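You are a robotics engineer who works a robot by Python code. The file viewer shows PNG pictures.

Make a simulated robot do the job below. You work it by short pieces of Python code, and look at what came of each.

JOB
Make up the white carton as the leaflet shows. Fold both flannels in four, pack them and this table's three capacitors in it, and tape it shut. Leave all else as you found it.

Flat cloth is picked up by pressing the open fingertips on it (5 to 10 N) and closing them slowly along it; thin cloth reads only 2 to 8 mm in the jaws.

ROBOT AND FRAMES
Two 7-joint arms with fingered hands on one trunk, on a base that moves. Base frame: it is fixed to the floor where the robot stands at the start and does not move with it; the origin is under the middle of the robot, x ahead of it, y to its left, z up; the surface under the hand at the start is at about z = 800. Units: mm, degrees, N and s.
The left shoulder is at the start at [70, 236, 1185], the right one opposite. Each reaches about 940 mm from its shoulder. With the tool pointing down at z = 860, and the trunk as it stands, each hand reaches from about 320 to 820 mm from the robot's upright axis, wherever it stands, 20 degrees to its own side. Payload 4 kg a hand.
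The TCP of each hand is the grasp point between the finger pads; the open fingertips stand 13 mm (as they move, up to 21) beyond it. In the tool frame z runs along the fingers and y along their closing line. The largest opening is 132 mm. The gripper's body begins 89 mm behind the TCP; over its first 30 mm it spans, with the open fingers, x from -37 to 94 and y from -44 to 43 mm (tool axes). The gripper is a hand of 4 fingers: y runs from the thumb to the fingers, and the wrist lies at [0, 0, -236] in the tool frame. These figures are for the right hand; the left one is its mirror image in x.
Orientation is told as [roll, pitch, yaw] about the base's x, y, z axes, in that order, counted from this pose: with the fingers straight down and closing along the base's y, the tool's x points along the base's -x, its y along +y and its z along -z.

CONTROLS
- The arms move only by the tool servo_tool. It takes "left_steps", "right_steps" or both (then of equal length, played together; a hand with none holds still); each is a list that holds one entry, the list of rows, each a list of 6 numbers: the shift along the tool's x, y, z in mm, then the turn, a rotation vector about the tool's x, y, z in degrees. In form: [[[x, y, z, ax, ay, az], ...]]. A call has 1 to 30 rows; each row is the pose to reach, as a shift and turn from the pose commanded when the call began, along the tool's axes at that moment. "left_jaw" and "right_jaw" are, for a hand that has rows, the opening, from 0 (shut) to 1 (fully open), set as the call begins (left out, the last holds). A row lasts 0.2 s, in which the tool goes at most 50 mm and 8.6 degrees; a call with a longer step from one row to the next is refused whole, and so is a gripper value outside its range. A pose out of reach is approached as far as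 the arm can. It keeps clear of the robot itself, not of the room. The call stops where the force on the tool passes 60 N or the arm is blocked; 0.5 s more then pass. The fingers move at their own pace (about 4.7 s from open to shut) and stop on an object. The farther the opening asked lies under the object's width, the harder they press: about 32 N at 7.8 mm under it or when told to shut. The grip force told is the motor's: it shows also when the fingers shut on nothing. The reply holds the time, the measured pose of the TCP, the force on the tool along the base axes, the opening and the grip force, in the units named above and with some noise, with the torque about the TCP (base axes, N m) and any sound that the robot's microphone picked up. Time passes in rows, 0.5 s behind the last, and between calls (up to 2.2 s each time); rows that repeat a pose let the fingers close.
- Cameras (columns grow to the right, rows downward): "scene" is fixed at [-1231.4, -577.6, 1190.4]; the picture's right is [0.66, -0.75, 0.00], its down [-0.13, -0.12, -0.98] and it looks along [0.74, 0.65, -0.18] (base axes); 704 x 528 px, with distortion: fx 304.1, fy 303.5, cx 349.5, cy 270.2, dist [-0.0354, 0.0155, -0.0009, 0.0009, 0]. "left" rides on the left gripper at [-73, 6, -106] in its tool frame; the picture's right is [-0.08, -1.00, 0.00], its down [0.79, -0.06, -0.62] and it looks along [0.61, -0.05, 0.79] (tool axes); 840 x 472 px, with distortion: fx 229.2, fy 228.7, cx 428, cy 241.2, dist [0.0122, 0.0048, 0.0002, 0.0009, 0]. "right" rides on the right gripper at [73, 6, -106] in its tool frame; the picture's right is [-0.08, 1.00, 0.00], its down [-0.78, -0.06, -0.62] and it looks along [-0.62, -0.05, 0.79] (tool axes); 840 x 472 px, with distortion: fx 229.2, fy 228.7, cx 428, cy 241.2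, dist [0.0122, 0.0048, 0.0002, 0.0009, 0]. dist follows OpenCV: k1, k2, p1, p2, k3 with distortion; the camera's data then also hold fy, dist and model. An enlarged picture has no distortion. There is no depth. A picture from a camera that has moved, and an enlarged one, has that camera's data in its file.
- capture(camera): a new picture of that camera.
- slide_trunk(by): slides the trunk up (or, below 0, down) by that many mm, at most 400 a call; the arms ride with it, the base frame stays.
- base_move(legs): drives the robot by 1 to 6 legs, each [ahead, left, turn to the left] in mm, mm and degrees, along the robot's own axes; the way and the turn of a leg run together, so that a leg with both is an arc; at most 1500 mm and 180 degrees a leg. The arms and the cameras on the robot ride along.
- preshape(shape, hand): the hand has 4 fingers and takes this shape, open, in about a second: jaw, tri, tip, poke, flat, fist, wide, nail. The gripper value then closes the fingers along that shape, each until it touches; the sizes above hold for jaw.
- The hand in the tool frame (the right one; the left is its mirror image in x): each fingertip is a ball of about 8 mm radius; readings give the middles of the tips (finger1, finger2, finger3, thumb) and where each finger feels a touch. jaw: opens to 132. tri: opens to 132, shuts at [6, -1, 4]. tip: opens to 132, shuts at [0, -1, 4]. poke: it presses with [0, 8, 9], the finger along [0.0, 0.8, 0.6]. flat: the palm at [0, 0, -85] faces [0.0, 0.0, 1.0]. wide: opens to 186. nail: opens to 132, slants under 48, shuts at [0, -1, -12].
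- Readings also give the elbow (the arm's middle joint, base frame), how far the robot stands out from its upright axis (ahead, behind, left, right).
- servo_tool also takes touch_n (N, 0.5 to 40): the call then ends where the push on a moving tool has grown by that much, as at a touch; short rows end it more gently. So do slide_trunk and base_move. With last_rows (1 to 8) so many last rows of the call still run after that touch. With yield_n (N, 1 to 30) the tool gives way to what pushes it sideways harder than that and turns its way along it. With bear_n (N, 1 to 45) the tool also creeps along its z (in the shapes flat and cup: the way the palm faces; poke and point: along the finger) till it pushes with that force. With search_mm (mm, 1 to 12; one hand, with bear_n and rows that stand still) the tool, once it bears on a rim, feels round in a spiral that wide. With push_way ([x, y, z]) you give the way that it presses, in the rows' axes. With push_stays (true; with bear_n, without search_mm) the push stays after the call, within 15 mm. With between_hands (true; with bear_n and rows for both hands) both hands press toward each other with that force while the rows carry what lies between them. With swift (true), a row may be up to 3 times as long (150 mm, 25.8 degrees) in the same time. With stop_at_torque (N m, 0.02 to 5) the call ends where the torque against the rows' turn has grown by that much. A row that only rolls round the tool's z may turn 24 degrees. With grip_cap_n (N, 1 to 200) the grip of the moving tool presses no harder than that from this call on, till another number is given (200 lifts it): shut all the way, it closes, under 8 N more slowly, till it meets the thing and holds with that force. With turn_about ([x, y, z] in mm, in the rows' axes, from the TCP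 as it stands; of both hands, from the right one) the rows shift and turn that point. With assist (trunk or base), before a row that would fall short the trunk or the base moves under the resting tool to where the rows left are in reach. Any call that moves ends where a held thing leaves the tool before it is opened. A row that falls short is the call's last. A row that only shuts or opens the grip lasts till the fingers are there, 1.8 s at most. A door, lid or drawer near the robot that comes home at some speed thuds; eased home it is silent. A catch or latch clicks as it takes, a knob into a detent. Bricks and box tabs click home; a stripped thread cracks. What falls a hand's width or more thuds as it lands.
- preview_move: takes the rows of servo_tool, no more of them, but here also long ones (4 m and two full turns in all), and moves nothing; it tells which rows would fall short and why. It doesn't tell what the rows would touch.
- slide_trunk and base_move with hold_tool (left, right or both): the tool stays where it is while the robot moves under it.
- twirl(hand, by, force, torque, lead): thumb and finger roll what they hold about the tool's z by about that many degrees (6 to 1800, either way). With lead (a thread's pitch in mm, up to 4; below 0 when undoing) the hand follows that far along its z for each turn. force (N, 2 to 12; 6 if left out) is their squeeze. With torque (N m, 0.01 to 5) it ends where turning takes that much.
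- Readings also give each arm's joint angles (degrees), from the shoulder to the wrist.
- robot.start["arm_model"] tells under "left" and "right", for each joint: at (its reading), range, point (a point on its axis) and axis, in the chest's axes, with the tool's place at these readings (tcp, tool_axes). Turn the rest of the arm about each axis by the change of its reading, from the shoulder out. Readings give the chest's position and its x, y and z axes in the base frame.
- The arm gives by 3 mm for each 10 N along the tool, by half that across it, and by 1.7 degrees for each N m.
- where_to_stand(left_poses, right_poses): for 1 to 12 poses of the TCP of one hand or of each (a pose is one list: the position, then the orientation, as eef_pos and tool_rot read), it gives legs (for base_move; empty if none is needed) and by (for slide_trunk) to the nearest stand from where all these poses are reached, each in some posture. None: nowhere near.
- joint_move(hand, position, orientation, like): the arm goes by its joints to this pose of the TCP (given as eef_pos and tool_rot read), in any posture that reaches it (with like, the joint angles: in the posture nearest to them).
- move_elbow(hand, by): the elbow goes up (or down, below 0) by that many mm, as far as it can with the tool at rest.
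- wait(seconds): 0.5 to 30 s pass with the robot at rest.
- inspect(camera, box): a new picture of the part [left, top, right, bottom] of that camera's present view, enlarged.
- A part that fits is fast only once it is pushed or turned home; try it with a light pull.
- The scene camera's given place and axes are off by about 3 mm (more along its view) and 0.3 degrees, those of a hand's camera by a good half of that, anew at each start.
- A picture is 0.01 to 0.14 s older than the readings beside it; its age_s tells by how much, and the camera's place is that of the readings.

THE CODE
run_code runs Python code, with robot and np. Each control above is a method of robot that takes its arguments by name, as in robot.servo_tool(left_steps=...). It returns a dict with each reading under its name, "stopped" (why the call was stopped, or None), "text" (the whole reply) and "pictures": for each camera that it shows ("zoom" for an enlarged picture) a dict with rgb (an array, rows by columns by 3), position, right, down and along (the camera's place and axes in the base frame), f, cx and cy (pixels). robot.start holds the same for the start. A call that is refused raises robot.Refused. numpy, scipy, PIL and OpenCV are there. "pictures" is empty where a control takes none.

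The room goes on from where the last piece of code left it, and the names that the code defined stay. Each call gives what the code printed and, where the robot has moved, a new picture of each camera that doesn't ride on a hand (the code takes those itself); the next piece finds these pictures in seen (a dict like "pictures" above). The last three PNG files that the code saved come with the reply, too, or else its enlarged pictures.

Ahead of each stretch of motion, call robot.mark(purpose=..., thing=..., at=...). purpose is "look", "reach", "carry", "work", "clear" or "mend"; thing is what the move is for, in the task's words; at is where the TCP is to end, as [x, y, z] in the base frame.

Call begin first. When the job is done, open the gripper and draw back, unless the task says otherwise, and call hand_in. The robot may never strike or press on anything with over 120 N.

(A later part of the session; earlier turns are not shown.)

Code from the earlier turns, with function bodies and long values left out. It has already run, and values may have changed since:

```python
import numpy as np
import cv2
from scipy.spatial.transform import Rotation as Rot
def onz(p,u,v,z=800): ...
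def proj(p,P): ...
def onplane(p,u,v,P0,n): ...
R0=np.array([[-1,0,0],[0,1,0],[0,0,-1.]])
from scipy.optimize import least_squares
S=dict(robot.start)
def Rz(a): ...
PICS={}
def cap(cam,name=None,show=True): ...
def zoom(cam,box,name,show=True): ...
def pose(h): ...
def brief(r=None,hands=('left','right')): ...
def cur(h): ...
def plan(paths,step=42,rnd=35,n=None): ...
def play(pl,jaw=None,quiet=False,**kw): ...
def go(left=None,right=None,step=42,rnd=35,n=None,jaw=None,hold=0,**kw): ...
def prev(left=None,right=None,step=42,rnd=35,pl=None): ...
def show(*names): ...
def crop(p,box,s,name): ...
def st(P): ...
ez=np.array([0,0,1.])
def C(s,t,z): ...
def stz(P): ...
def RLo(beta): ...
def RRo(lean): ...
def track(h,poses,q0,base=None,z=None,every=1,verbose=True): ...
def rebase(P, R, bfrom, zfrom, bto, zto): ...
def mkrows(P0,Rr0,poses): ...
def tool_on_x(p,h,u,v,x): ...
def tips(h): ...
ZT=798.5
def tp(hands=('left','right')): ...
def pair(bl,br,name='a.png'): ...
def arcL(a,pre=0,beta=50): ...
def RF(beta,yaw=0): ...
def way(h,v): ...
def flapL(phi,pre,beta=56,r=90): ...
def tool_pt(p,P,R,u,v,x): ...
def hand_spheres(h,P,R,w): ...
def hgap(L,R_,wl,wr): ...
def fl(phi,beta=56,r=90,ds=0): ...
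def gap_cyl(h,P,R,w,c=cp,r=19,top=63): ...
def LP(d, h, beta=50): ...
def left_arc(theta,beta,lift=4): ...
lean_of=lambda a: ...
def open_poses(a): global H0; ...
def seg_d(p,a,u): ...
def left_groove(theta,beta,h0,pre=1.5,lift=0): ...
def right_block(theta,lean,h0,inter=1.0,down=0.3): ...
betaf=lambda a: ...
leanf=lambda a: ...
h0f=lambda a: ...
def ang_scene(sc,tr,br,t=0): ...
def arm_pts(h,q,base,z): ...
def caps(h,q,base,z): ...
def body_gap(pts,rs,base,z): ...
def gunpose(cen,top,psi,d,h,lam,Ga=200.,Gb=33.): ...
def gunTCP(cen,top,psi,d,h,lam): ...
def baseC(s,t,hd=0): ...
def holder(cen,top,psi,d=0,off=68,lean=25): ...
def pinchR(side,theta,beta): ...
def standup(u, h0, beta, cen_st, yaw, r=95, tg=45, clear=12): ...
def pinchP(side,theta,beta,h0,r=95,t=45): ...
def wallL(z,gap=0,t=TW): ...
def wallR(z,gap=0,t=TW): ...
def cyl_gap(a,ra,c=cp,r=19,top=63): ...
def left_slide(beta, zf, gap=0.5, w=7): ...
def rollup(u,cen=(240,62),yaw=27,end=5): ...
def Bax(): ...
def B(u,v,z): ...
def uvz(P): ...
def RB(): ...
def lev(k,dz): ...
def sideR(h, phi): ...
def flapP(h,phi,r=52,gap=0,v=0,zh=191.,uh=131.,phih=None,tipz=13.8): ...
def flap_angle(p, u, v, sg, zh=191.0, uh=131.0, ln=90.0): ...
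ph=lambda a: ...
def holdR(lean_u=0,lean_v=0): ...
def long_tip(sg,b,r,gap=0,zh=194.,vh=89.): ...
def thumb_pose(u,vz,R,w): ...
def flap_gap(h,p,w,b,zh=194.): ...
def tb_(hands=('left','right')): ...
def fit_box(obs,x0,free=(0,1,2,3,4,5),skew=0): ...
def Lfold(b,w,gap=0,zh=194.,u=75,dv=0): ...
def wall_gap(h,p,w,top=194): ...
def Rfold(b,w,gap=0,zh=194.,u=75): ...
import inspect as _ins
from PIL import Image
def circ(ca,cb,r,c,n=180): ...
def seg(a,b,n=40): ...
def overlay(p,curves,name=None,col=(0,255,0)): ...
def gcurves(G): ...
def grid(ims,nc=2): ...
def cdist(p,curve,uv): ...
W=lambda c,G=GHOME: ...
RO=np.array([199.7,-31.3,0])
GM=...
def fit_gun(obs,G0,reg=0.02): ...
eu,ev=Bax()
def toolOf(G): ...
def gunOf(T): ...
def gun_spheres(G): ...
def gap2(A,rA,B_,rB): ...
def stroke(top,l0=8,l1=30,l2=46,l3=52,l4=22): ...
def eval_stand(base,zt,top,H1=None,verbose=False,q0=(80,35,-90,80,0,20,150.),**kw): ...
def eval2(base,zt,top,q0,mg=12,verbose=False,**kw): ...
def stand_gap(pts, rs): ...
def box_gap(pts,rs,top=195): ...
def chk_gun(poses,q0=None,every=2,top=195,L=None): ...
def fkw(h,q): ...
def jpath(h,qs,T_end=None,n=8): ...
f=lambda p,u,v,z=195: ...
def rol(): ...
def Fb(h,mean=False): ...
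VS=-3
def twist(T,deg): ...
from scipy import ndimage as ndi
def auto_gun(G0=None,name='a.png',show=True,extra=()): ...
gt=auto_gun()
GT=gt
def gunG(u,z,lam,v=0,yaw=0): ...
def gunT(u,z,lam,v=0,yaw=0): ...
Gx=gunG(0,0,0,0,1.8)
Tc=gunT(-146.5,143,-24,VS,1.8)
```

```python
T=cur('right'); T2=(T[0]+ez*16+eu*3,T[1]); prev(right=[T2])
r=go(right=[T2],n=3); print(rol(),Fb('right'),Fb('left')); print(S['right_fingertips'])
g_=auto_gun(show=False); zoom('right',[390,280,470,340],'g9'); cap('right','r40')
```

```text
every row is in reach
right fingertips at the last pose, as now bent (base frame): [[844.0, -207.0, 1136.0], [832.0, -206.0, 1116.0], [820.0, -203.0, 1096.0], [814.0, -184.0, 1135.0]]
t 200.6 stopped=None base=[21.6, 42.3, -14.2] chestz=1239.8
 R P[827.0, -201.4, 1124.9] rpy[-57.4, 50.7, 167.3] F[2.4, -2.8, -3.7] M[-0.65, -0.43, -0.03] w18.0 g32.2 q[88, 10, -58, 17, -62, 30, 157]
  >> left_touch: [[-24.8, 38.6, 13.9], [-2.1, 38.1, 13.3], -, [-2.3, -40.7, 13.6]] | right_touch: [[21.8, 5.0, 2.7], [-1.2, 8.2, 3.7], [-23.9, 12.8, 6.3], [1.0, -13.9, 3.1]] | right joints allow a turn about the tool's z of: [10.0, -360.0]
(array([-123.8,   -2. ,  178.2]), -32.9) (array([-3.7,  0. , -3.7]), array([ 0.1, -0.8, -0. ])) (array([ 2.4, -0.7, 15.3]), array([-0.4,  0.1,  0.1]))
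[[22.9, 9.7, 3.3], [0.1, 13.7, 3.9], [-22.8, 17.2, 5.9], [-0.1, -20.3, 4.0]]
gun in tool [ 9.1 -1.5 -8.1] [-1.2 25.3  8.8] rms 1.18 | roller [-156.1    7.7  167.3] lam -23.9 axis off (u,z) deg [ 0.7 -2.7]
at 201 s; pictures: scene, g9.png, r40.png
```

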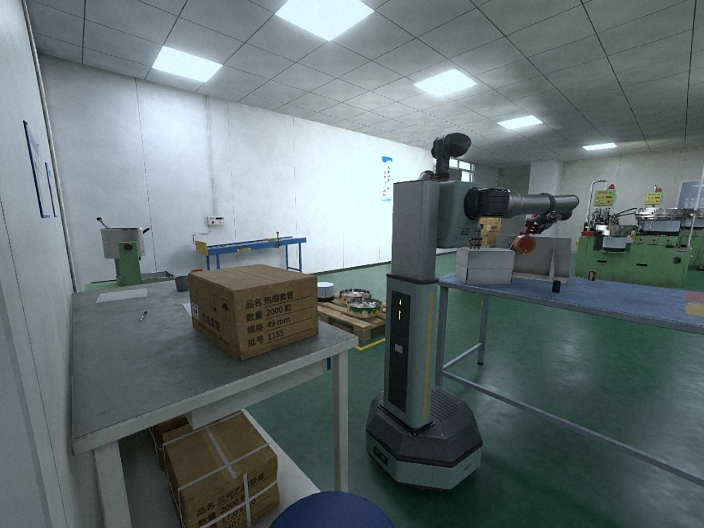

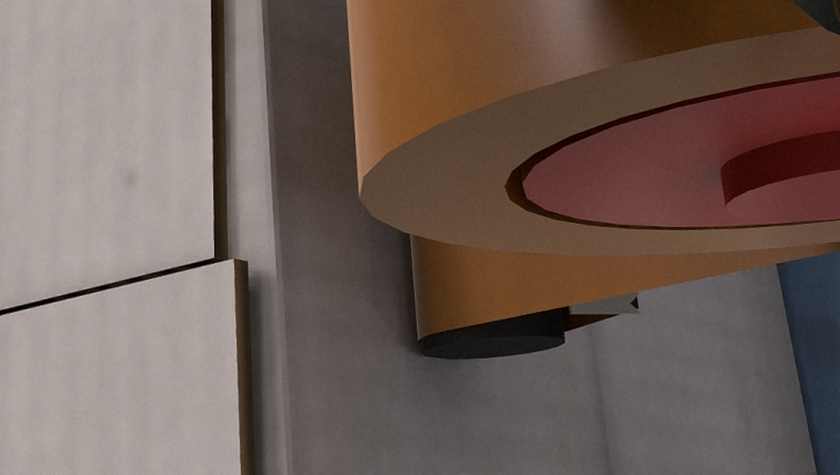

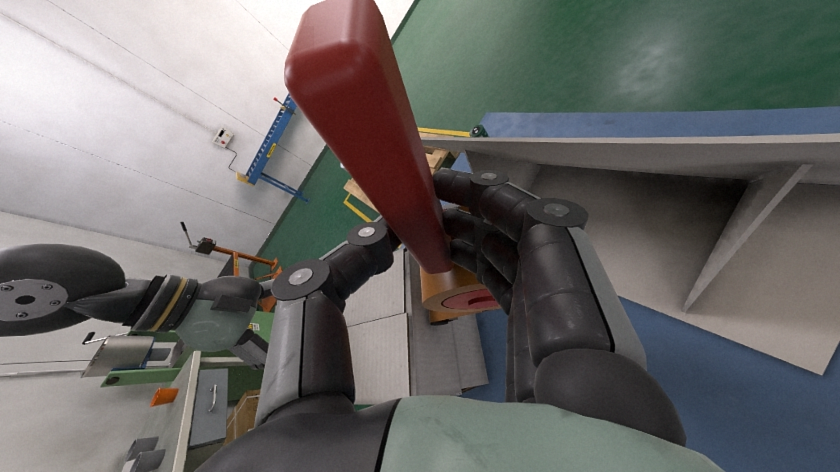

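```python
src=_ins.getsource(auto_gun).replace("ys=np.arange(70,165,12)","ys=np.arange(112,166,8)")
exec(src)
g_=auto_gun(G0=(pose('right')[0]+pose('right')[1]@g_[0]*0,pose('right')[1]@g_[1]))
pz=PICS['gz']; g9=PICS['g9']; r40=PICS['r40']
f=lambda p,u,v,z=191: uvz(onz(p,u,v,ZT+z)).round(1)
print('seam',f(g9,214,259),f(g9,235,260),f(g9,2,312),'wall top',f(g9,280,250,187),f(g9,294,470,187),f(g9,266,10,187))
print('flap bottom',f(g9,778,265,0),f(g9,817,470,0))
print(S['right_touch'])
```

```text
gun in tool [ 14.   -1.6 -12.3] [-1.  25.5  9. ] rms 1.46 | roller [-159.7    6.7  172.3] lam -23.7 axis off (u,z) deg [ 0.9 -2.9]
seam [-121.6   -1.9  191. ] [-126.    -2.9  191. ] [-72.4  -2.  191. ] wall top [-132.1   -1.9  187. ] [-133.4  -34.7  187. ] [-130.7   38.7  187. ]
flap bottom [-132.8   20.6    0. ] [-134.   -25.2    0. ]
[[21.8, 5.0, 2.7], [-1.2, 8.2, 3.7], [-23.9, 12.8, 6.3], [1.0, -13.9, 3.1]]
at 201 s; pictures: a.png
```

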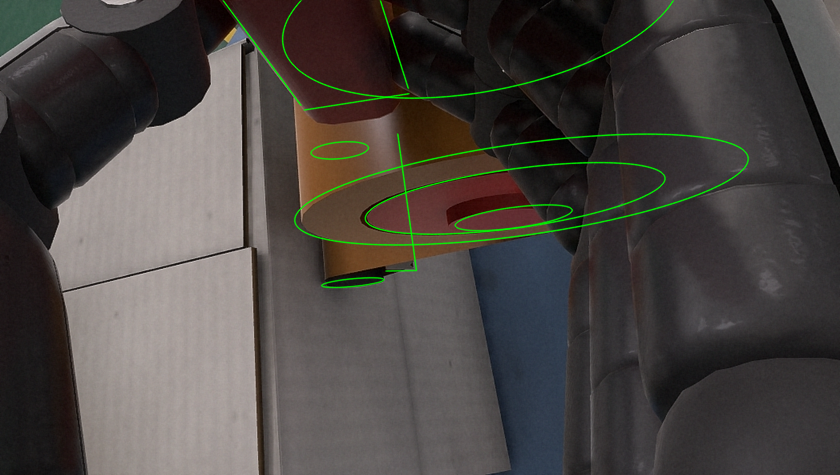

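```python
HL=[seg((-88,b,c),(35,b,c),8) for b in(-10.3,10.3) for c in(-13,13)]
def auto_gun(G0=None,name='a.png',show=True,extra=(),w0=1.5):
    T=pose('right'); G0=G0 or gunOf(T)
    pz=zoom('right',[360,235,560,385],'gz',show=False); ph=cap('right','gh',show=False); obs=[]
    for p,kind in((pz,'disc'),(ph,'handle')):
        im=cv2.GaussianBlur(p['rgb'],(0,0),1.0).astype(float); r_,g_,b_=im[...,0],im[...,1],im[...,2]
        m=(r_>1.5*g_)&(r_>34)&(g_<1.22*b_+4); lab,n=ndi.label(ndi.binary_opening(m,iterations=1))
        c=proj(p,W(np.array([[95.6,27.2,26]] if kind=='disc' else [[-40,0,14.]]),G0))[0]
        idx=[i+1 for i,a in enumerate(ndi.sum(m,lab,range(1,n+1))) if a>1500]
        cm=np.array(ndi.center_of_mass(m,lab,idx))[:,::-1]; k=idx[np.argmin(np.linalg.norm(cm-c,axis=1))]
        mk=ndi.binary_fill_holes(lab==k); cs=max(cv2.findContours(mk.astype(np.uint8),cv2.RETR_EXTERNAL,cv2.CHAIN_APPROX_NONE)[0],key=len)[:,0]
        if kind=='disc':
            br=(r_>1.2*b_+8)&(g_>1.12*b_); near=ndi.uniform_filter((br&~mk).astype(float),21)
            obs.append((p,'red',np.array([q for q in cs[::10] if near[q[1],q[0]]>0.12])))
        else:
            ys=np.array([y for y in range(115,166,10) if mk[y].any()]); hx=np.array([(np.where(mk[y])[0].min()-.5,np.where(mk[y])[0].max()+.5) for y in ys])
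    obs+=[(pz,k,uv) for k,uv in extra]
    def mk_(x): return (G0[0]+x[:3],Rot.from_rotvec(np.radians(x[3:])).as_matrix()@G0[1])
    o0=T[0]+T[1]@np.array([0,-2,0.5])
    def f(x):
        G=mk_(x); X=[]
        for c in HL:
            q=proj(ph,W(c,G)); X.append(np.interp(ys,q[:,1],q[:,0]))
        X=np.array(X)
        return np.r_[np.concatenate([cdist(p,W(GM[k],G),uv) for p,k,uv in obs]),0.25*(X.min(0)-hx[:,0]),0.25*(X.max(0)-hx[:,1]),w0*(G[0]-o0)*.3]
    s=least_squares(f,np.zeros(6),jac='3-point'); G=mk_(s.x)
    gt=(T[1].T@(G[0]-T[0]),T[1].T@G[1]); a=G[1][:,0]
    print('gun in tool',gt[0].round(1),np.degrees(Rot.from_matrix(R0.T@gt[1]).as_rotvec()).round(1),'rms',round(float(np.sqrt((s.fun**2).mean())),2),'| roller',uvz(G[0]+G[1]@RO).round(1),'lam',round(float(np.degrees(np.arctan2(-a@eu,-a@ez))),1),'axis off (u,z) deg',np.degrees([G[1][:,2]@eu,G[1][:,2]@ez]).round(1))
    if show: Image.fromarray(overlay(pz,gcurves(G))).save(name)
    return gt
g_=auto_gun(G0=(pose('right')[0],pose('right')[1]@g_[1]))
```

```text
gun in tool [-0.3 -2.7  0.5] [-0.4 24.4  9.8] rms 0.2 | roller [-151.9    9.1  155.6] lam -22.8 axis off (u,z) deg [ 0.7 -1.7]
at 201 s; pictures: a.png
```

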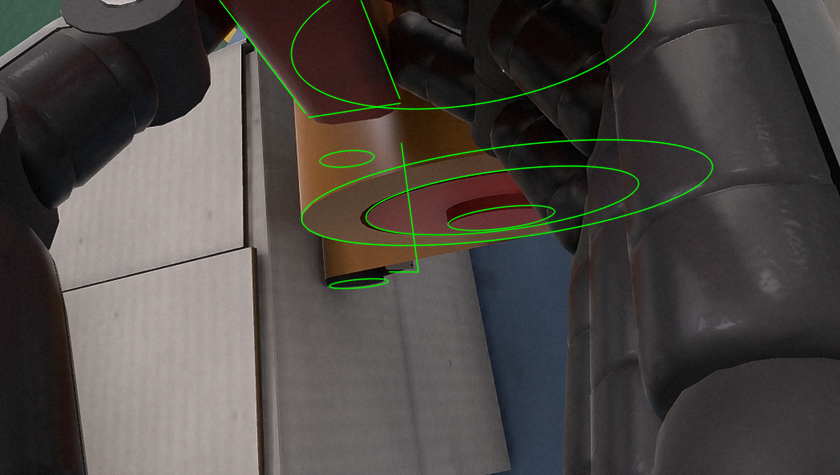

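```python
T=cur('right'); T2=(T[0]-ez*11+eu*2-ev*4,T[1]); T3=(T2[0]+eu*14,T[1]); prev(right=[T2,T3])
r=go(right=[T2,T3],n=6,rnd=6,hold=2); print(rol(),Fb('right'),Fb('right',True),Fb('left')); print(S['right_fingertips'])
g_=auto_gun(G0=(pose('right')[0],pose('right')[1]@g_[1])); zoom('right',[400,280,480,340],'g9')
```

```text
every row is in reach
right fingertips at the last pose, as now bent (base frame): [[830.0, -198.0, 1125.0], [818.0, -196.0, 1105.0], [807.0, -193.0, 1085.0], [800.0, -175.0, 1124.0]]
t 202.3 stopped=None base=[21.6, 42.3, -14.2] chestz=1239.8
 R P[813.1, -192.6, 1114.2] rpy[-56.9, 51.0, 167.6] F[3.4, -3.7, -3.6] M[-0.88, -0.54, -0.03] w18.0 g31.8 q[78, 13, -34, 31, -67, 8, 152]
  >> left_mean force: [-2.14, 1.74, 15.2] | left_touch: [[-24.5, 37.9, 13.8], [-2.0, 37.4, 13.6], -, [-2.0, -41.3, 13.3]] | right_mean force: [3.31, -3.75, -3.19] | right_touch: [[22.4, 4.0, 3.9], [-0.5, 9.3, 5.1], [-24.8, 14.1, 6.1], [1.0, -15.1, 2.7]] | right joints allow a turn about the tool's z of: [40.0, -360.0] | heard: rip
(array([-109.2,   -6.9,  166.5]), -32.5) (array([-5. ,  0.2, -3.6]), array([ 0.2, -1. , -0. ])) (array([-5. ,  0.1, -3.2]), array([ 0.2, -1. , -0. ])) (array([ 2.7, -0.4, 15.1]), array([-0.3,  0.1,  0. ]))
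[[22.6, 9.0, 3.1], [0.1, 13.7, 3.9], [-23.2, 18.9, 6.8], [0.3, -21.1, 4.0]]
gun in tool [ 0.  -2.1  0.2] [ 2.2 25.7 13.9] rms 0.21 | roller [-152.4    8.5  136.4] lam -17.8 axis off (u,z) deg [ 2.8 -2.1]
at 202 s; pictures: scene, a.png, g9.png
```

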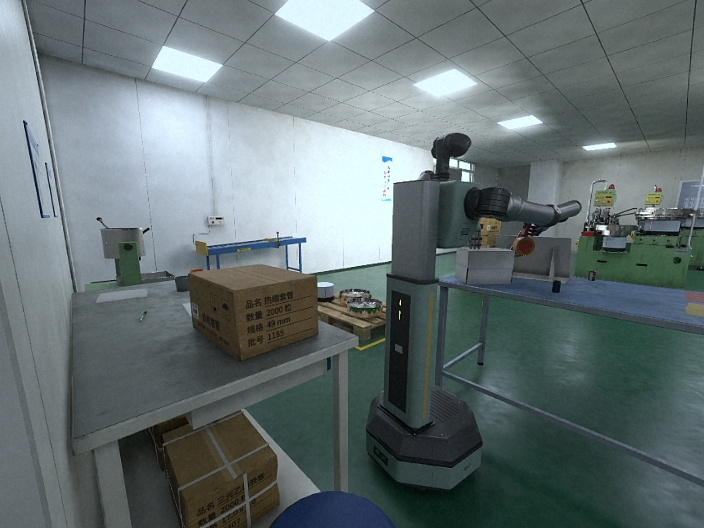

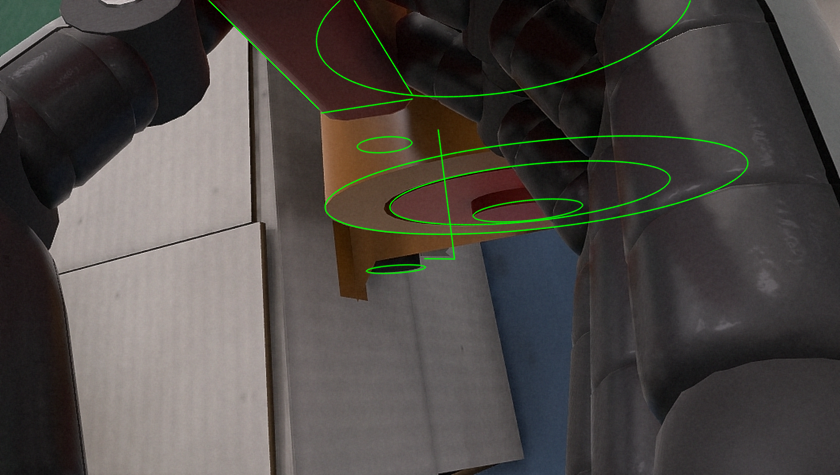

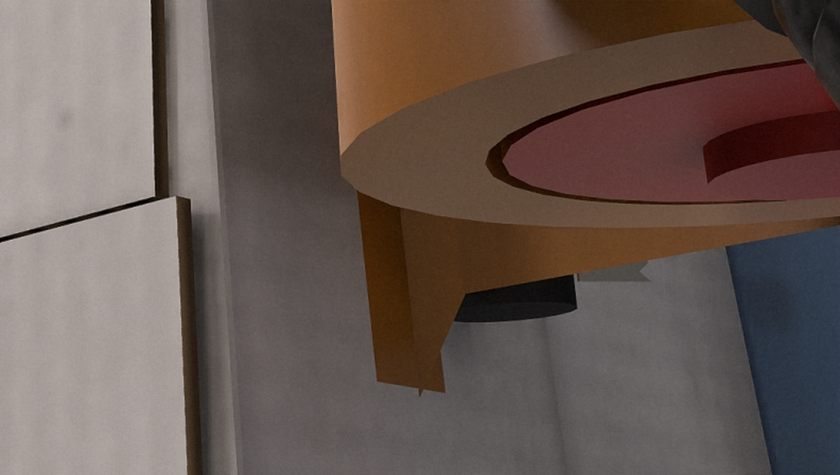

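```python
g9=PICS['g9']
fw=lambda p,u,v,uw=-133.3: uvz(onplane(p,u,v,B(uw,0,0),eu)).round(1)
for uw in(-132,-135): print(uw,[fw(g9,u,v,uw).tolist() for u,v in((378,381),(445,392),(420,395),(358,192),(402,210),(455,321),(465,295))])
print('seam',f(g9,156,198),f(g9,176,197),'wall top',f(g9,225,200,187),'lower hinge',fw(g9,553,400),'bottom',f(g9,727,250,0))
zoom('right',[425,280,470,320],'z1'); cap('right','r41'); zoom('scene',[500,230,545,270],'sb')
```

```text
-132 [[-132.0, -26.4, 148.7], [-132.0, -26.4, 128.5], [-132.0, -27.5, 136.4], [-132.0, 3.8, 150.2], [-132.0, 2.9, 136.9], [-132.0, -14.2, 122.9], [-132.0, -9.3, 118.6]]
-135 [[-135.0, -27.2, 153.2], [-135.0, -27.3, 133.4], [-135.0, -28.4, 141.2], [-135.0, 2.4, 154.7], [-135.0, 1.5, 141.6], [-135.0, -15.2, 127.9], [-135.0, -10.4, 123.7]]
seam [-121.9   -1.9  191. ] [-125.9   -2.5  191. ] wall top [-132.2   -3.6  187. ] lower hinge [-133.3  -25.1   93.4] bottom [-132.7   15.3    0. ]
at 202 s; pictures: z1.png, r41.png, sb.png
```

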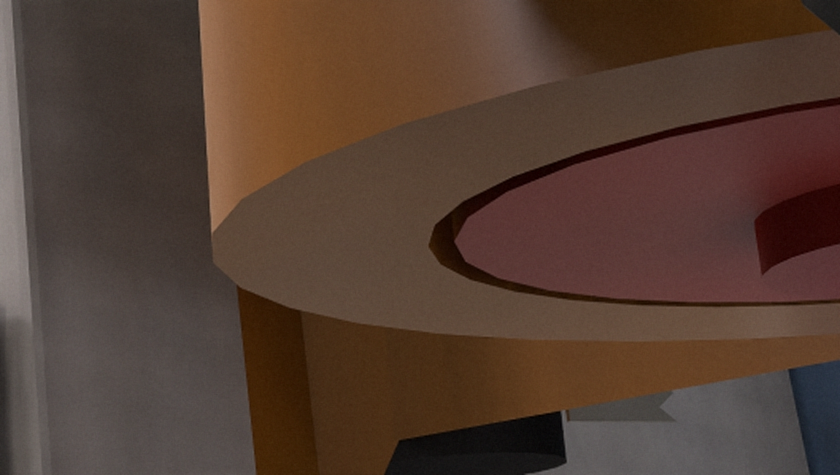

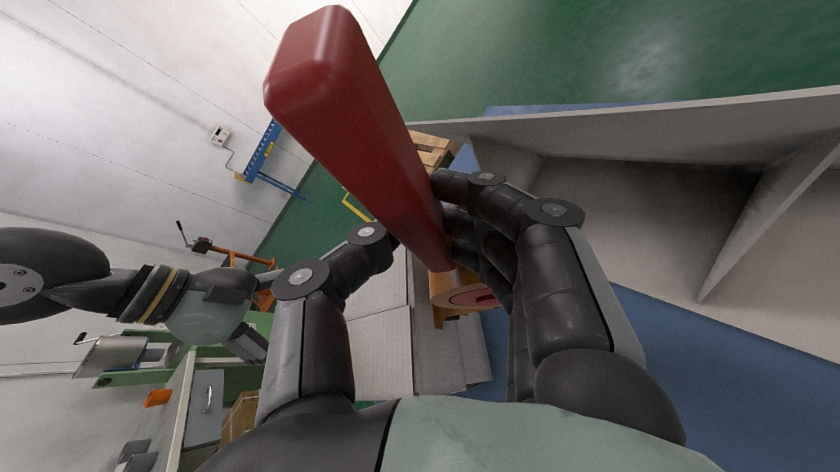

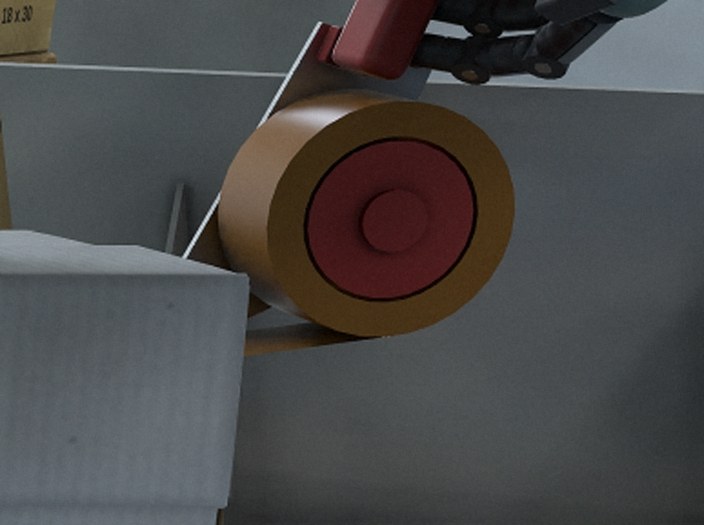

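```python
robot.mark(purpose='work',thing='tape the carton bottom',at=[float(x) for x in cur('right')[0]+ez*40])
T=cur('right'); T2=(T[0]+ez*38,T[1])
r=go(right=[T2],n=5); print(rol(),Fb('right'),Fb('left')); print(S['right_fingertips'])
g_=auto_gun(G0=(pose('right')[0],pose('right')[1]@g_[1])); zoom('right',[400,280,480,340],'g9')
```

```text
t 203.8 stopped=None base=[21.6, 42.3, -14.2] chestz=1239.8
 R P[813.2, -192.8, 1152.0] rpy[-57.0, 51.0, 167.5] F[3.4, -3.2, -3.5] M[-0.9, -0.49, -0.04] w17.6 g31.6 q[82, 13, -34, 30, -69, 7, 154]
  >> left_touch: [[-25.4, 38.3, 14.0], [-1.9, 37.6, 13.9], -, [-1.7, -40.5, 13.0]] | right_touch: [[21.6, 4.5, 3.4], [-0.8, 8.9, 4.9], [-24.0, 14.7, 6.8], [0.9, -14.1, 3.1]] | right joints allow a turn about the tool's z of: [40.0, -360.0]
(array([-109.3,   -6.8,  204.4]), -32.5) (array([-4.6,  0.5, -3.5]), array([ 0.2, -1. , -0. ])) (array([ 2.7, -0.5, 15.1]), array([-0.3,  0.1,  0. ]))
[[22.9, 9.9, 3.6], [0.1, 13.7, 3.9], [-23.2, 18.9, 6.8], [0.3, -21.1, 4.0]]
gun in tool [-0.1 -2.3  0.4] [ 3.  26.3 13.8] rms 0.18 | roller [-152.7   11.   174.2] lam -17.7 axis off (u,z) deg [ 3.9 -2.3]
at 204 s; pictures: scene, a.png, g9.png
```

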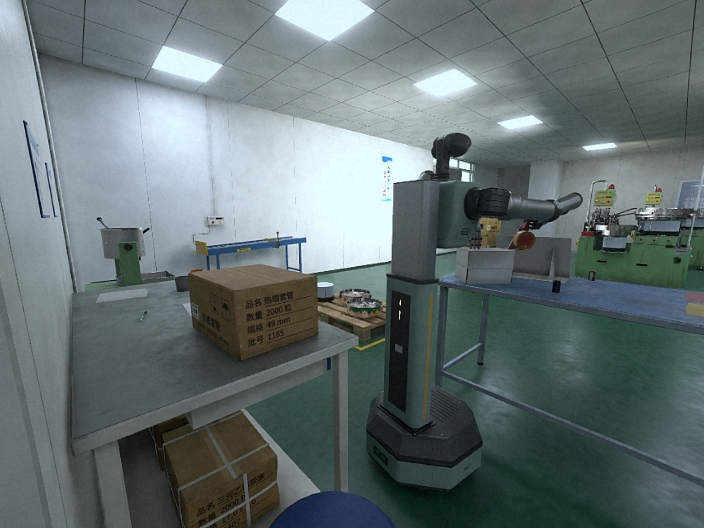

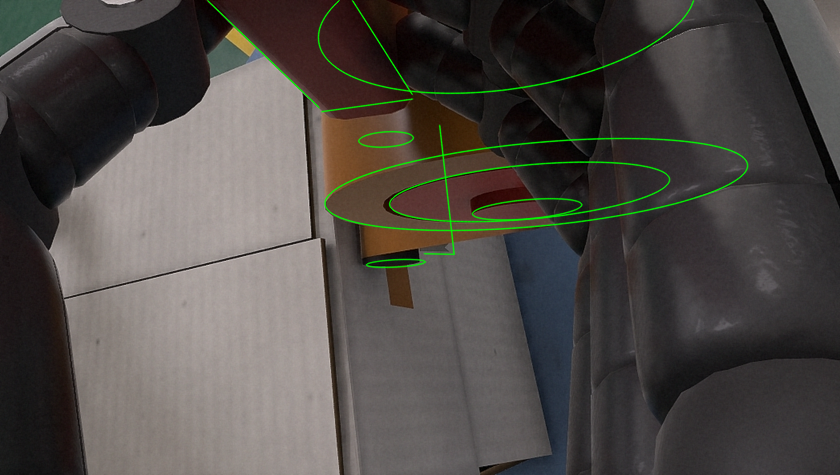

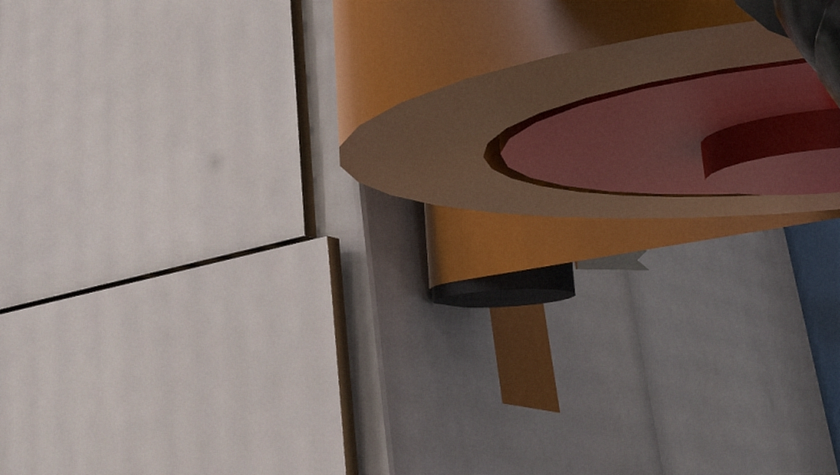

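```python
KG=0.066
def set_free(g,delta):
    global GT
    GT=(g[0].copy(),g[1]@Rz(-delta))
set_free(g_,13.4); print(np.degrees(Rot.from_matrix(R0.T@GT[1]).as_rotvec()))
def gunF(u,z,lam,Fu,Fz,v=-2.5,yaw=0):
    """tool pose that holds the roller at (u,z) with true lean lam while the box pushes on it with (Fu,Fz)"""
    G=gunG(u,z,lam,v,yaw); c=G[1][:,2]
    tau=(np.cross(G[1]@RO,Fu*eu+Fz*ez)+np.cross(G[1]@np.array([87,15,0.]),-4.4*ez))@c/1000
    d=tau/KG; return toolOf((G[0],G[1]@Rz(-d))),d
T,d=gunF(-152.7,174.2,-17.7,-4.7,0,11,-3.9); print(T[0],d,pose('right')[0],np.degrees(Rot.from_matrix(T[1].T@pose('right')[1]).as_rotvec()))
wps=[]
for ph,lam,N,v,yw,ub in((90,-15,4.9,9,-2,-4),(75,-9,5.2,7,0,-3),(60,-2,5.6,4,1,-2),(45,4,6,2,2,-1),(30,10,6.5,0,2,0),(15,15,7,-1,2,0)):
    f_=np.radians(ph); u=-127-19*np.sin(f_)+ub*1.5; z=184+19*np.cos(f_)
    T,d=gunF(u,z,lam,-N*np.sin(f_),N*np.cos(f_),v,yw); wps.append(T); print(ph,round(u,1),round(z,1),T[0].round(),round(d,1))
pl=plan({'right':wps},step=20,rnd=10); print(len(pl['right'])); chk_gun(pl['right'],every=4); prev(pl=pl)
```

```text
[-0.  26.4  0.6]
[ 818.6 -188.1 1152.4] 13.651111906814345 [ 813.2 -192.8 1152. ] [ 1.1  1.9 -0.6]
90 -152.0 184.0 [ 814. -180. 1166.] 14.2
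75 -149.9 188.9 [ 800. -163. 1179.] 13.3
60 -146.5 193.5 [ 781. -144. 1190.] 12.2
45 -141.9 197.4 [ 763. -126. 1197.] 10.4
30 -136.5 200.5 [ 744. -107. 1201.] 8.3
15 -131.9 202.4 [ 728.  -91. 1202.] 5.2
15
0 [ 810. -187. 1156.] [ 83  12 -35  27 -70   9 154] 0 roller [-105.   12.  205.] stand 70 box -10 cap 293 left 128 body 315 low 185
4 [ 796. -159. 1182.] [ 82  14 -38  43 -69   3 156] 0 roller [-107.    6.  208.] stand 74 box -5 cap 309 left 128 body 312 low 190
8 [ 765. -128. 1197.] [ 76  18 -37  66 -68  -7 159] 0 roller [-106.    1.  204.] stand 92 box -7 cap 311 left 118 body 304 low 188
12 [ 735.  -99. 1202.] [ 73  21 -39  83 -65 -17 159] 0 roller [-111.   -1.  201.] stand 110 box -9 cap 307 left 99 body 293 low 186
14 [ 728.  -91. 1202.] [ 73  21 -40  87 -64 -20 158] 0 roller [-113.   -2.  201.] stand 113 box -8 cap 306 left 95 body 290 low 187
every row is in reach
right fingertips at the last pose, as now bent (base frame): [[743.0, -88.0, 1223.0], [740.0, -100.0, 1203.0], [739.0, -112.0, 1182.0], [717.0, -76.0, 1198.0]]
at 204 s; pictures: scene
```

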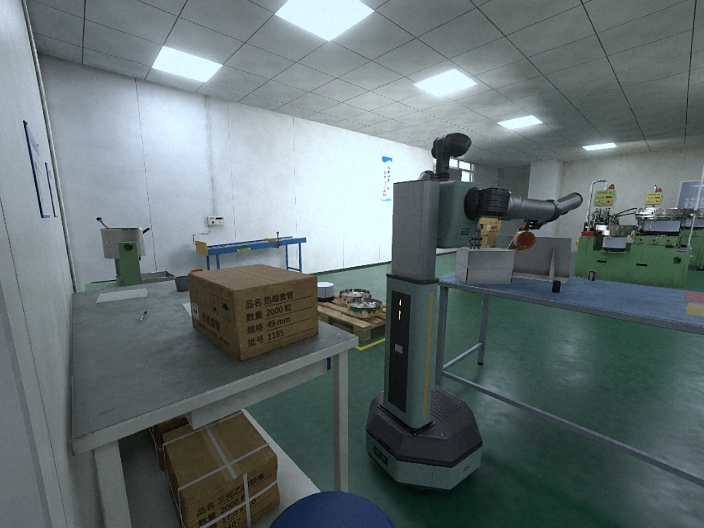

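```python
robot.mark(purpose='work',thing='tape the carton bottom',at=[float(x) for x in wps[-1][0]])
r=play(pl); print(rol(),Fb('right'),Fb('left')); print(S['right_fingertips'])
g_=auto_gun(G0=(pose('right')[0],pose('right')[1]@GT[1]@Rz(6))); cap('left','l34'); zoom('scene',[480,225,545,275],'sb')
```

```text
t 207.1 stopped=None base=[21.6, 42.3, -14.2] chestz=1240.4
 R P[728.3, -92.8, 1202.6] rpy[20.0, 62.2, -119.7] F[1.8, -1.2, -2.0] M[-0.24, -0.11, -0.03] w17.6 g31.9 q[70, 18, -34, 86, -68, -23, 156]
  >> left_touch: [[-25.4, 38.1, 14.3], [-3.3, 37.6, 13.6], -, [-2.5, -40.8, 12.9]] | right_touch: [[22.2, 4.9, 4.8], [-1.4, 8.3, 4.9], [-24.3, 11.8, 5.5], [1.0, -14.3, 3.2]] | right joints allow a turn about the tool's z of: [20.0, -360.0]
(array([-114.8,   -2.5,  201.4]), 9.8) (array([-2.1,  0.6, -2. ]), array([ 0.1, -0.2, -0. ])) (array([ 1.9, -0.5, 14.8]), array([-0.3,  0.1,  0. ]))
[[22.8, 11.7, 4.4], [0.1, 13.7, 3.9], [-23.7, 17.3, 4.8], [-0.2, -20.5, 3.6]]
gun in tool [ 0.2 -2.3  0.4] [ 1.8 24.4  8.5] rms 0.17 | roller [-143.3   -7.9  204.1] lam 17.9 axis off (u,z) deg [-1.9  1.8]
at 207 s; pictures: scene, a.png, l34.png, sb.png
```

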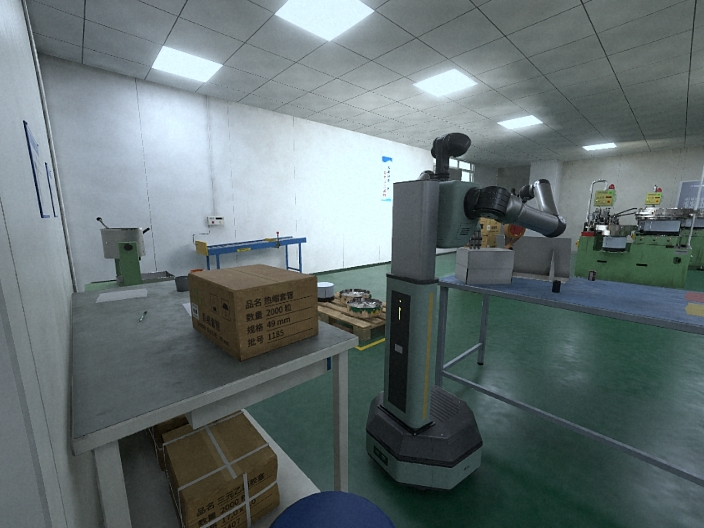

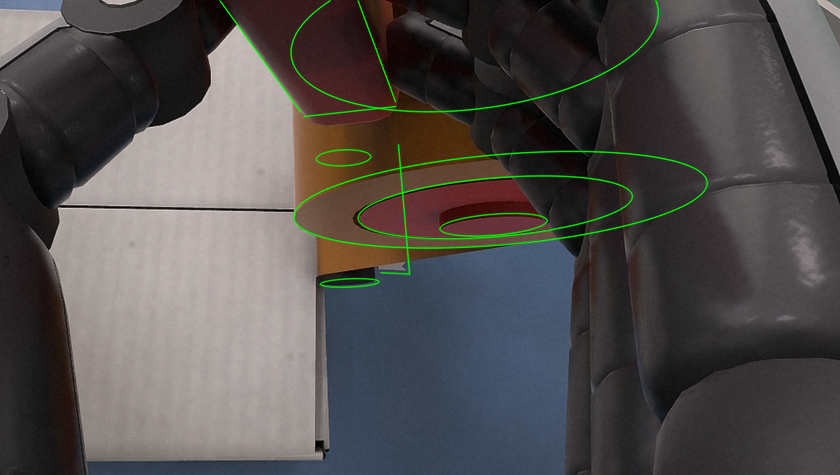

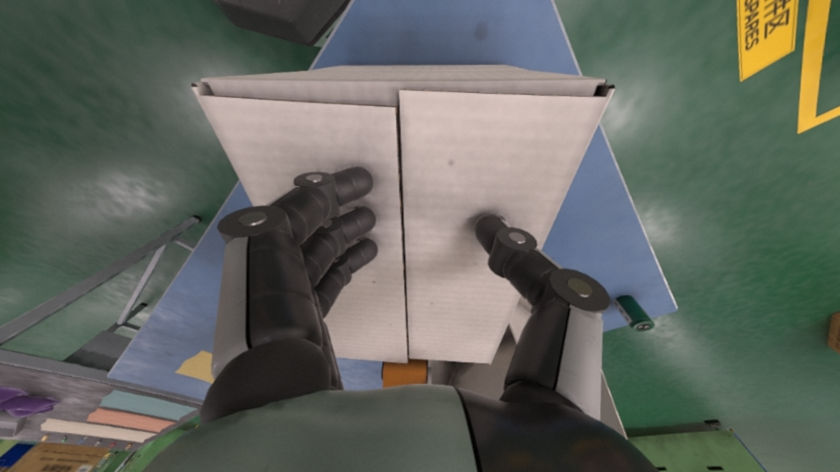

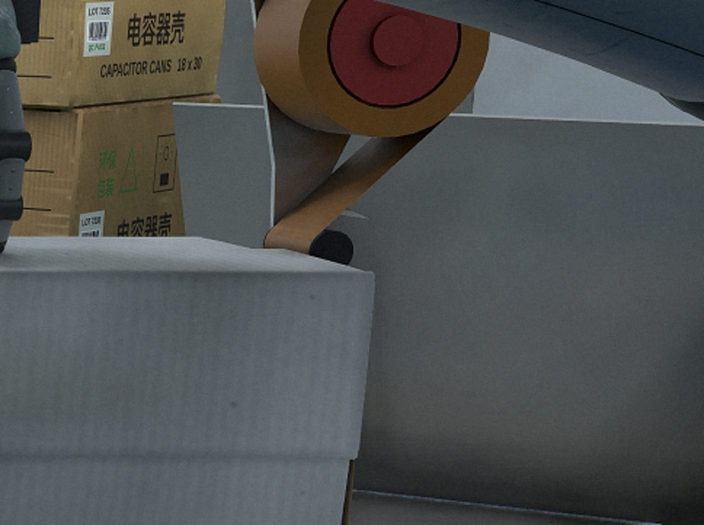

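```python
T=cur('right')
r=go(right=[(T[0]+ez*4+eu*8+ev*2,T[1]),(T[0]+ez*4.5+eu*18+ev*4,T[1])],n=4,rnd=4); print(rol(),Fb('right'),Fb('left')); print(S['right_fingertips'])
g_=auto_gun(G0=(pose('right')[0],pose('right')[1]@GT[1]@Rz(3))); zoom('left',[360,320,450,390],'z1'); zoom('scene',[490,232,525,262],'sb')
```

```text
t 208.2 stopped=None base=[21.6, 42.3, -14.2] chestz=1240.4
 R P[720.3, -76.5, 1207.9] rpy[21.1, 61.9, -118.9] F[2.0, -2.7, -0.6] M[-0.54, -0.16, 0.01] w17.6 g31.8 q[70, 17, -35, 89, -69, -25, 158]
  >> left_touch: [[-26.1, 38.3, 14.3], [-4.2, 38.2, 14.2], -, [-1.8, -41.3, 12.7]] | right_touch: [[22.2, 5.3, 5.1], [-1.2, 8.9, 4.9], [-24.1, 12.2, 5.0], [0.4, -14.5, 3.1]] | right joints allow a turn about the tool's z of: [20.0, -360.0] | heard: snap, rip
(array([-99.3,   1.5, 206.7]), 10.4) (array([-3.4, -0.2, -0.6]), array([ 0.2, -0.5,  0. ])) (array([ 2.1, -0.7, 14.4]), array([-0.5,  0.1,  0. ]))
[[22.8, 11.7, 4.4], [0.1, 13.7, 3.9], [-23.7, 17.3, 4.8], [-0.2, -20.5, 3.6]]
gun in tool [ 0.1 -2.3  0.2] [ 1.9 23.2 10. ] rms 0.19 | roller [-132.7   -8.4  210.8] lam 19.9 axis off (u,z) deg [-1.6  3.3]
at 208 s; pictures: scene, a.png, z1.png, sb.png
```

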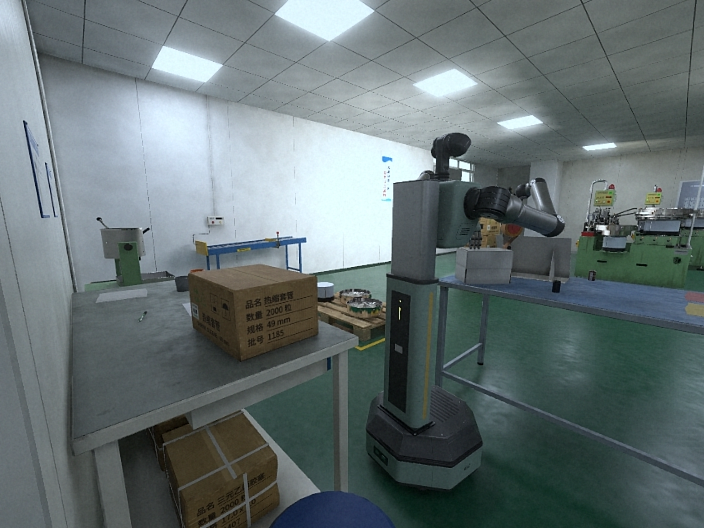

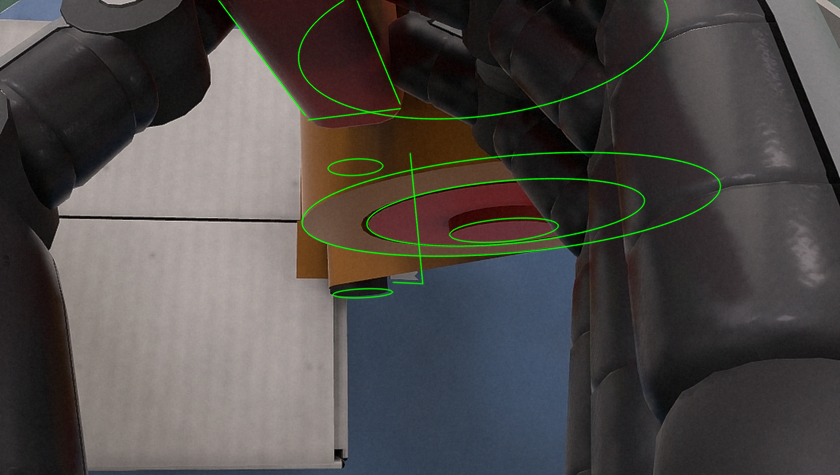

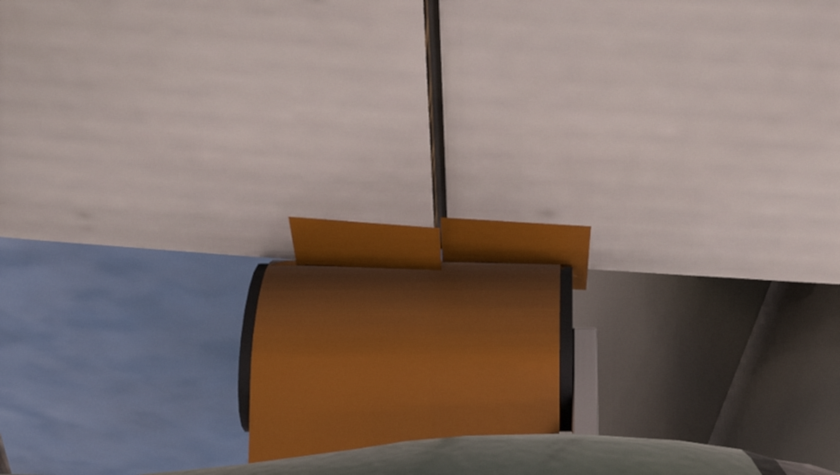

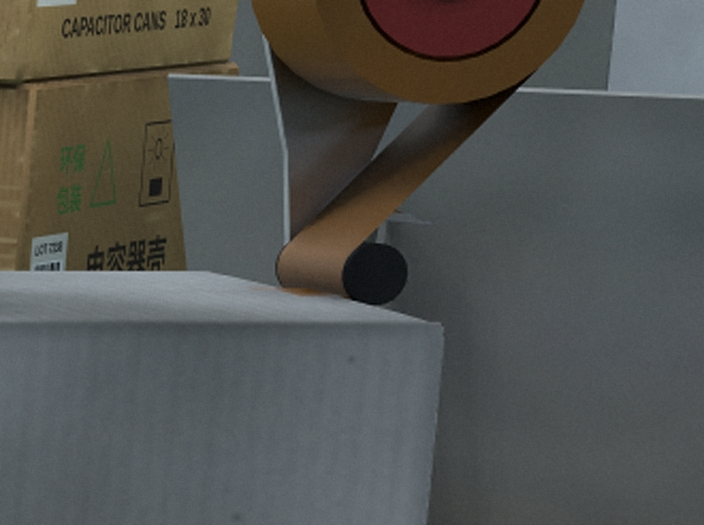

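```python
set_free(g_,9.5); print(np.degrees(Rot.from_matrix(R0.T@GT[1]).as_rotvec()))
ZR=210.5
T1,d=gunF(-110,ZR,14,-3.3,7,-3,0); T2,d2=gunF(-60,ZR,10,-3.3,8,-2.5,0); print(T1[0],d,T2[0],d2,pose('right')[0])
pl=plan({'right':[T1,T2]},step=10,rnd=10); print(len(pl['right'])); chk_gun(pl['right'],every=4); rr=prev(pl=pl)
if 'every row' in rr['text']:
    robot.mark(purpose='work',thing='tape the carton bottom',at=[float(x) for x in T2[0]])
    r=play(pl,bear_n=8,push_way=way('right',-ez)); print(rol(),Fb('right'),Fb('left')); print(S['right_fingertips'])
    g_=auto_gun(G0=(pose('right')[0],pose('right')[1]@GT[1]@Rz(8))); cap('left','l35'); zoom('scene',[480,228,530,268],'sb')
```

```text
[-0.1 23.2  0.6]
[ 715.3  -78.1 1210.5] 9.596459148963186 [ 692.5  -50.4 1211.2] 8.580135011522982 [ 720.3  -76.5 1207.9]
9
0 [ 719.  -75. 1207.] [ 70  17 -35  88 -68 -25 158] 0 roller [-94.  -8. 207.] stand 128 box -4 cap 313 left 77 body 281 low 191
4 [ 711.  -73. 1211.] [ 67  17 -33  91 -67 -25 163] 0 roller [-68.  -3. 211.] stand 139 box 1 cap 328 left 61 body 277 low 196
8 [ 692.  -50. 1211.] [ 66  16 -33  95 -69 -27 169] 0 roller [-30.  -2. 212.] stand 160 box 2 cap 323 left 28 body 270 low 197
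every row is in reach
right fingertips at the last pose, as now bent (base frame): [[710.0, -51.0, 1231.0], [704.0, -60.0, 1210.0], [700.0, -68.0, 1188.0], [681.0, -35.0, 1210.0]]
t 210.5 stopped=None base=[21.6, 42.3, -14.2] chestz=1240.4
 R P[692.4, -50.7, 1209.2] rpy[1.3, 66.8, -138.8] F[0.8, -0.2, 3.6] M[0.03, 0.2, -0.03] w19.2 g32.2 q[66, 16, -32, 96, -69, -27, 169]
  >> left_touch: [-, -, -, [-3.9, -43.5, 13.9]] | right_touch: [[23.1, 9.3, 4.9], [-0.7, 9.8, 3.7], [-23.0, 10.9, 4.0], [-1.0, -12.1, 2.4]] | right joints allow a turn about the tool's z of: [10.0, -360.0] | heard: rip
(array([-28.8,  -2.7, 210.4]), 1.1) (array([-0.7,  0.5,  3.6]), array([ 0.1,  0.1, -0. ])) (array([ 1.3, -1.4, 15.7]), array([-0.7, -0. ,  0.1]))
[[22.7, 13.6, 5.5], [0.6, 15.0, 5.7], [-23.8, 16.0, 4.7], [-0.4, -17.9, 2.6]]
gun in tool [ 0.3 -0.6 -0.4] [-5.8 21.6  1.7] rms 0.39 | roller [-30.7 -11.7 211.1] lam 1.1 axis off (u,z) deg [-5.7  1.7]
at 211 s; pictures: scene, a.png, l35.png, sb.png
```

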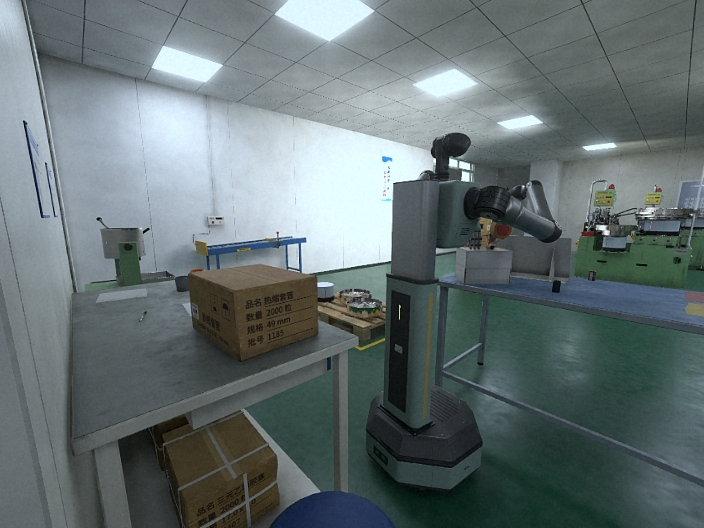

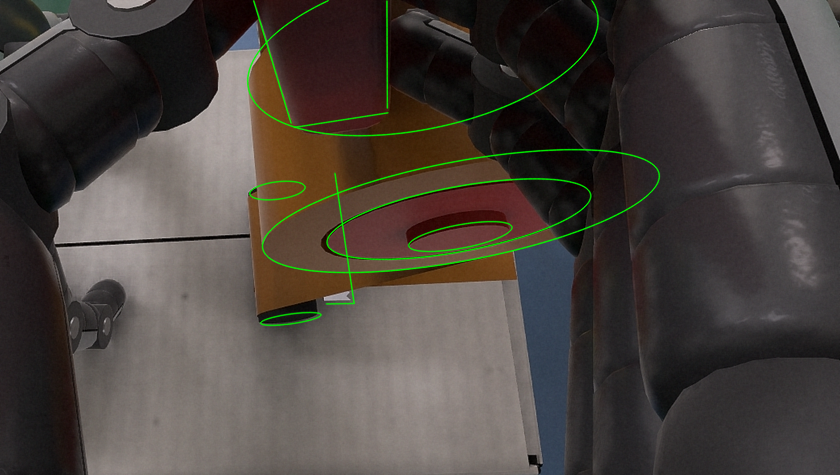

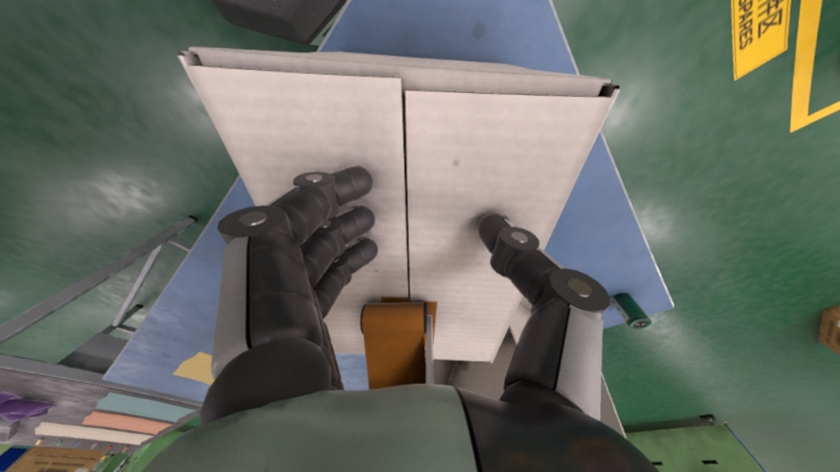

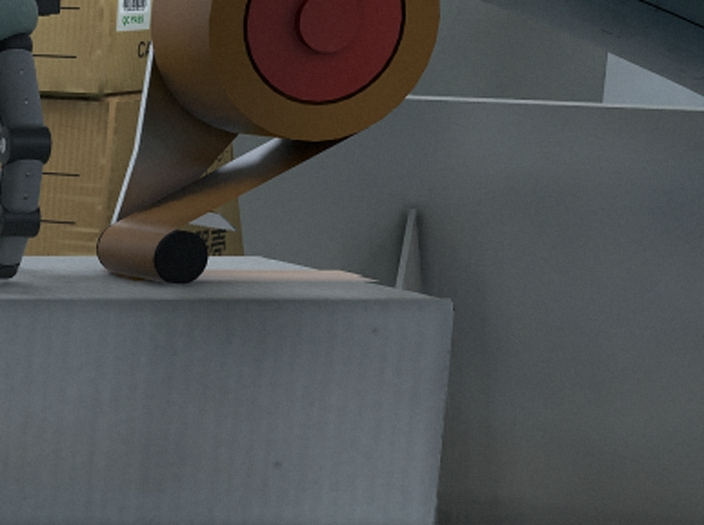

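```python
zoom('left',[160,25,320,115],'a1',show=False); zoom('left',[480,45,640,135],'a2',show=False); zoom('left',[320,35,480,125],'a3',show=False); zoom('left',[330,275,510,375],'a4',show=False)
Image.fromarray(grid([PICS[k]['rgb'] for k in('a1','a2','a3','a4')])).save('a.png')
zoom('scene',[450,235,525,292],'sb'); cap('right','r42'); brief(); tb_()
```

```text
t 210.5 stopped=None base=[21.6, 42.3, -14.2] chestz=1240.4
 L P[626.7, 57.3, 1006.7] rpy[1.4, 0.2, 127.7] F[-1.9, 0.1, 15.7] M[0.43, -0.51, 0.06] w59.6 g0.2 q[123, 23, -129, 92, -63, 31, 28]
 R P[692.4, -50.7, 1209.2] rpy[1.3, 66.8, -138.8] F[0.8, -0.2, 3.6] M[0.03, 0.2, -0.03] w19.2 g32.2 q[66, 16, -32, 96, -69, -27, 169]
  left [ 66.2  16.8 208.2] [[90.5, -20.4, 204.1], [67.1, -21.0, 204.2], [44.7, -21.3, 203.6], [64.1, 54.8, 203.3]]
  right [-58.7  -3.  410.7] [[-72.2, 10.9, 429.5], [-73.7, 2.4, 409.1], [-74.8, -8.1, 387.1], [-40.8, -0.7, 409.1]]
at 211 s; pictures: a.png, sb.png, r42.png
```

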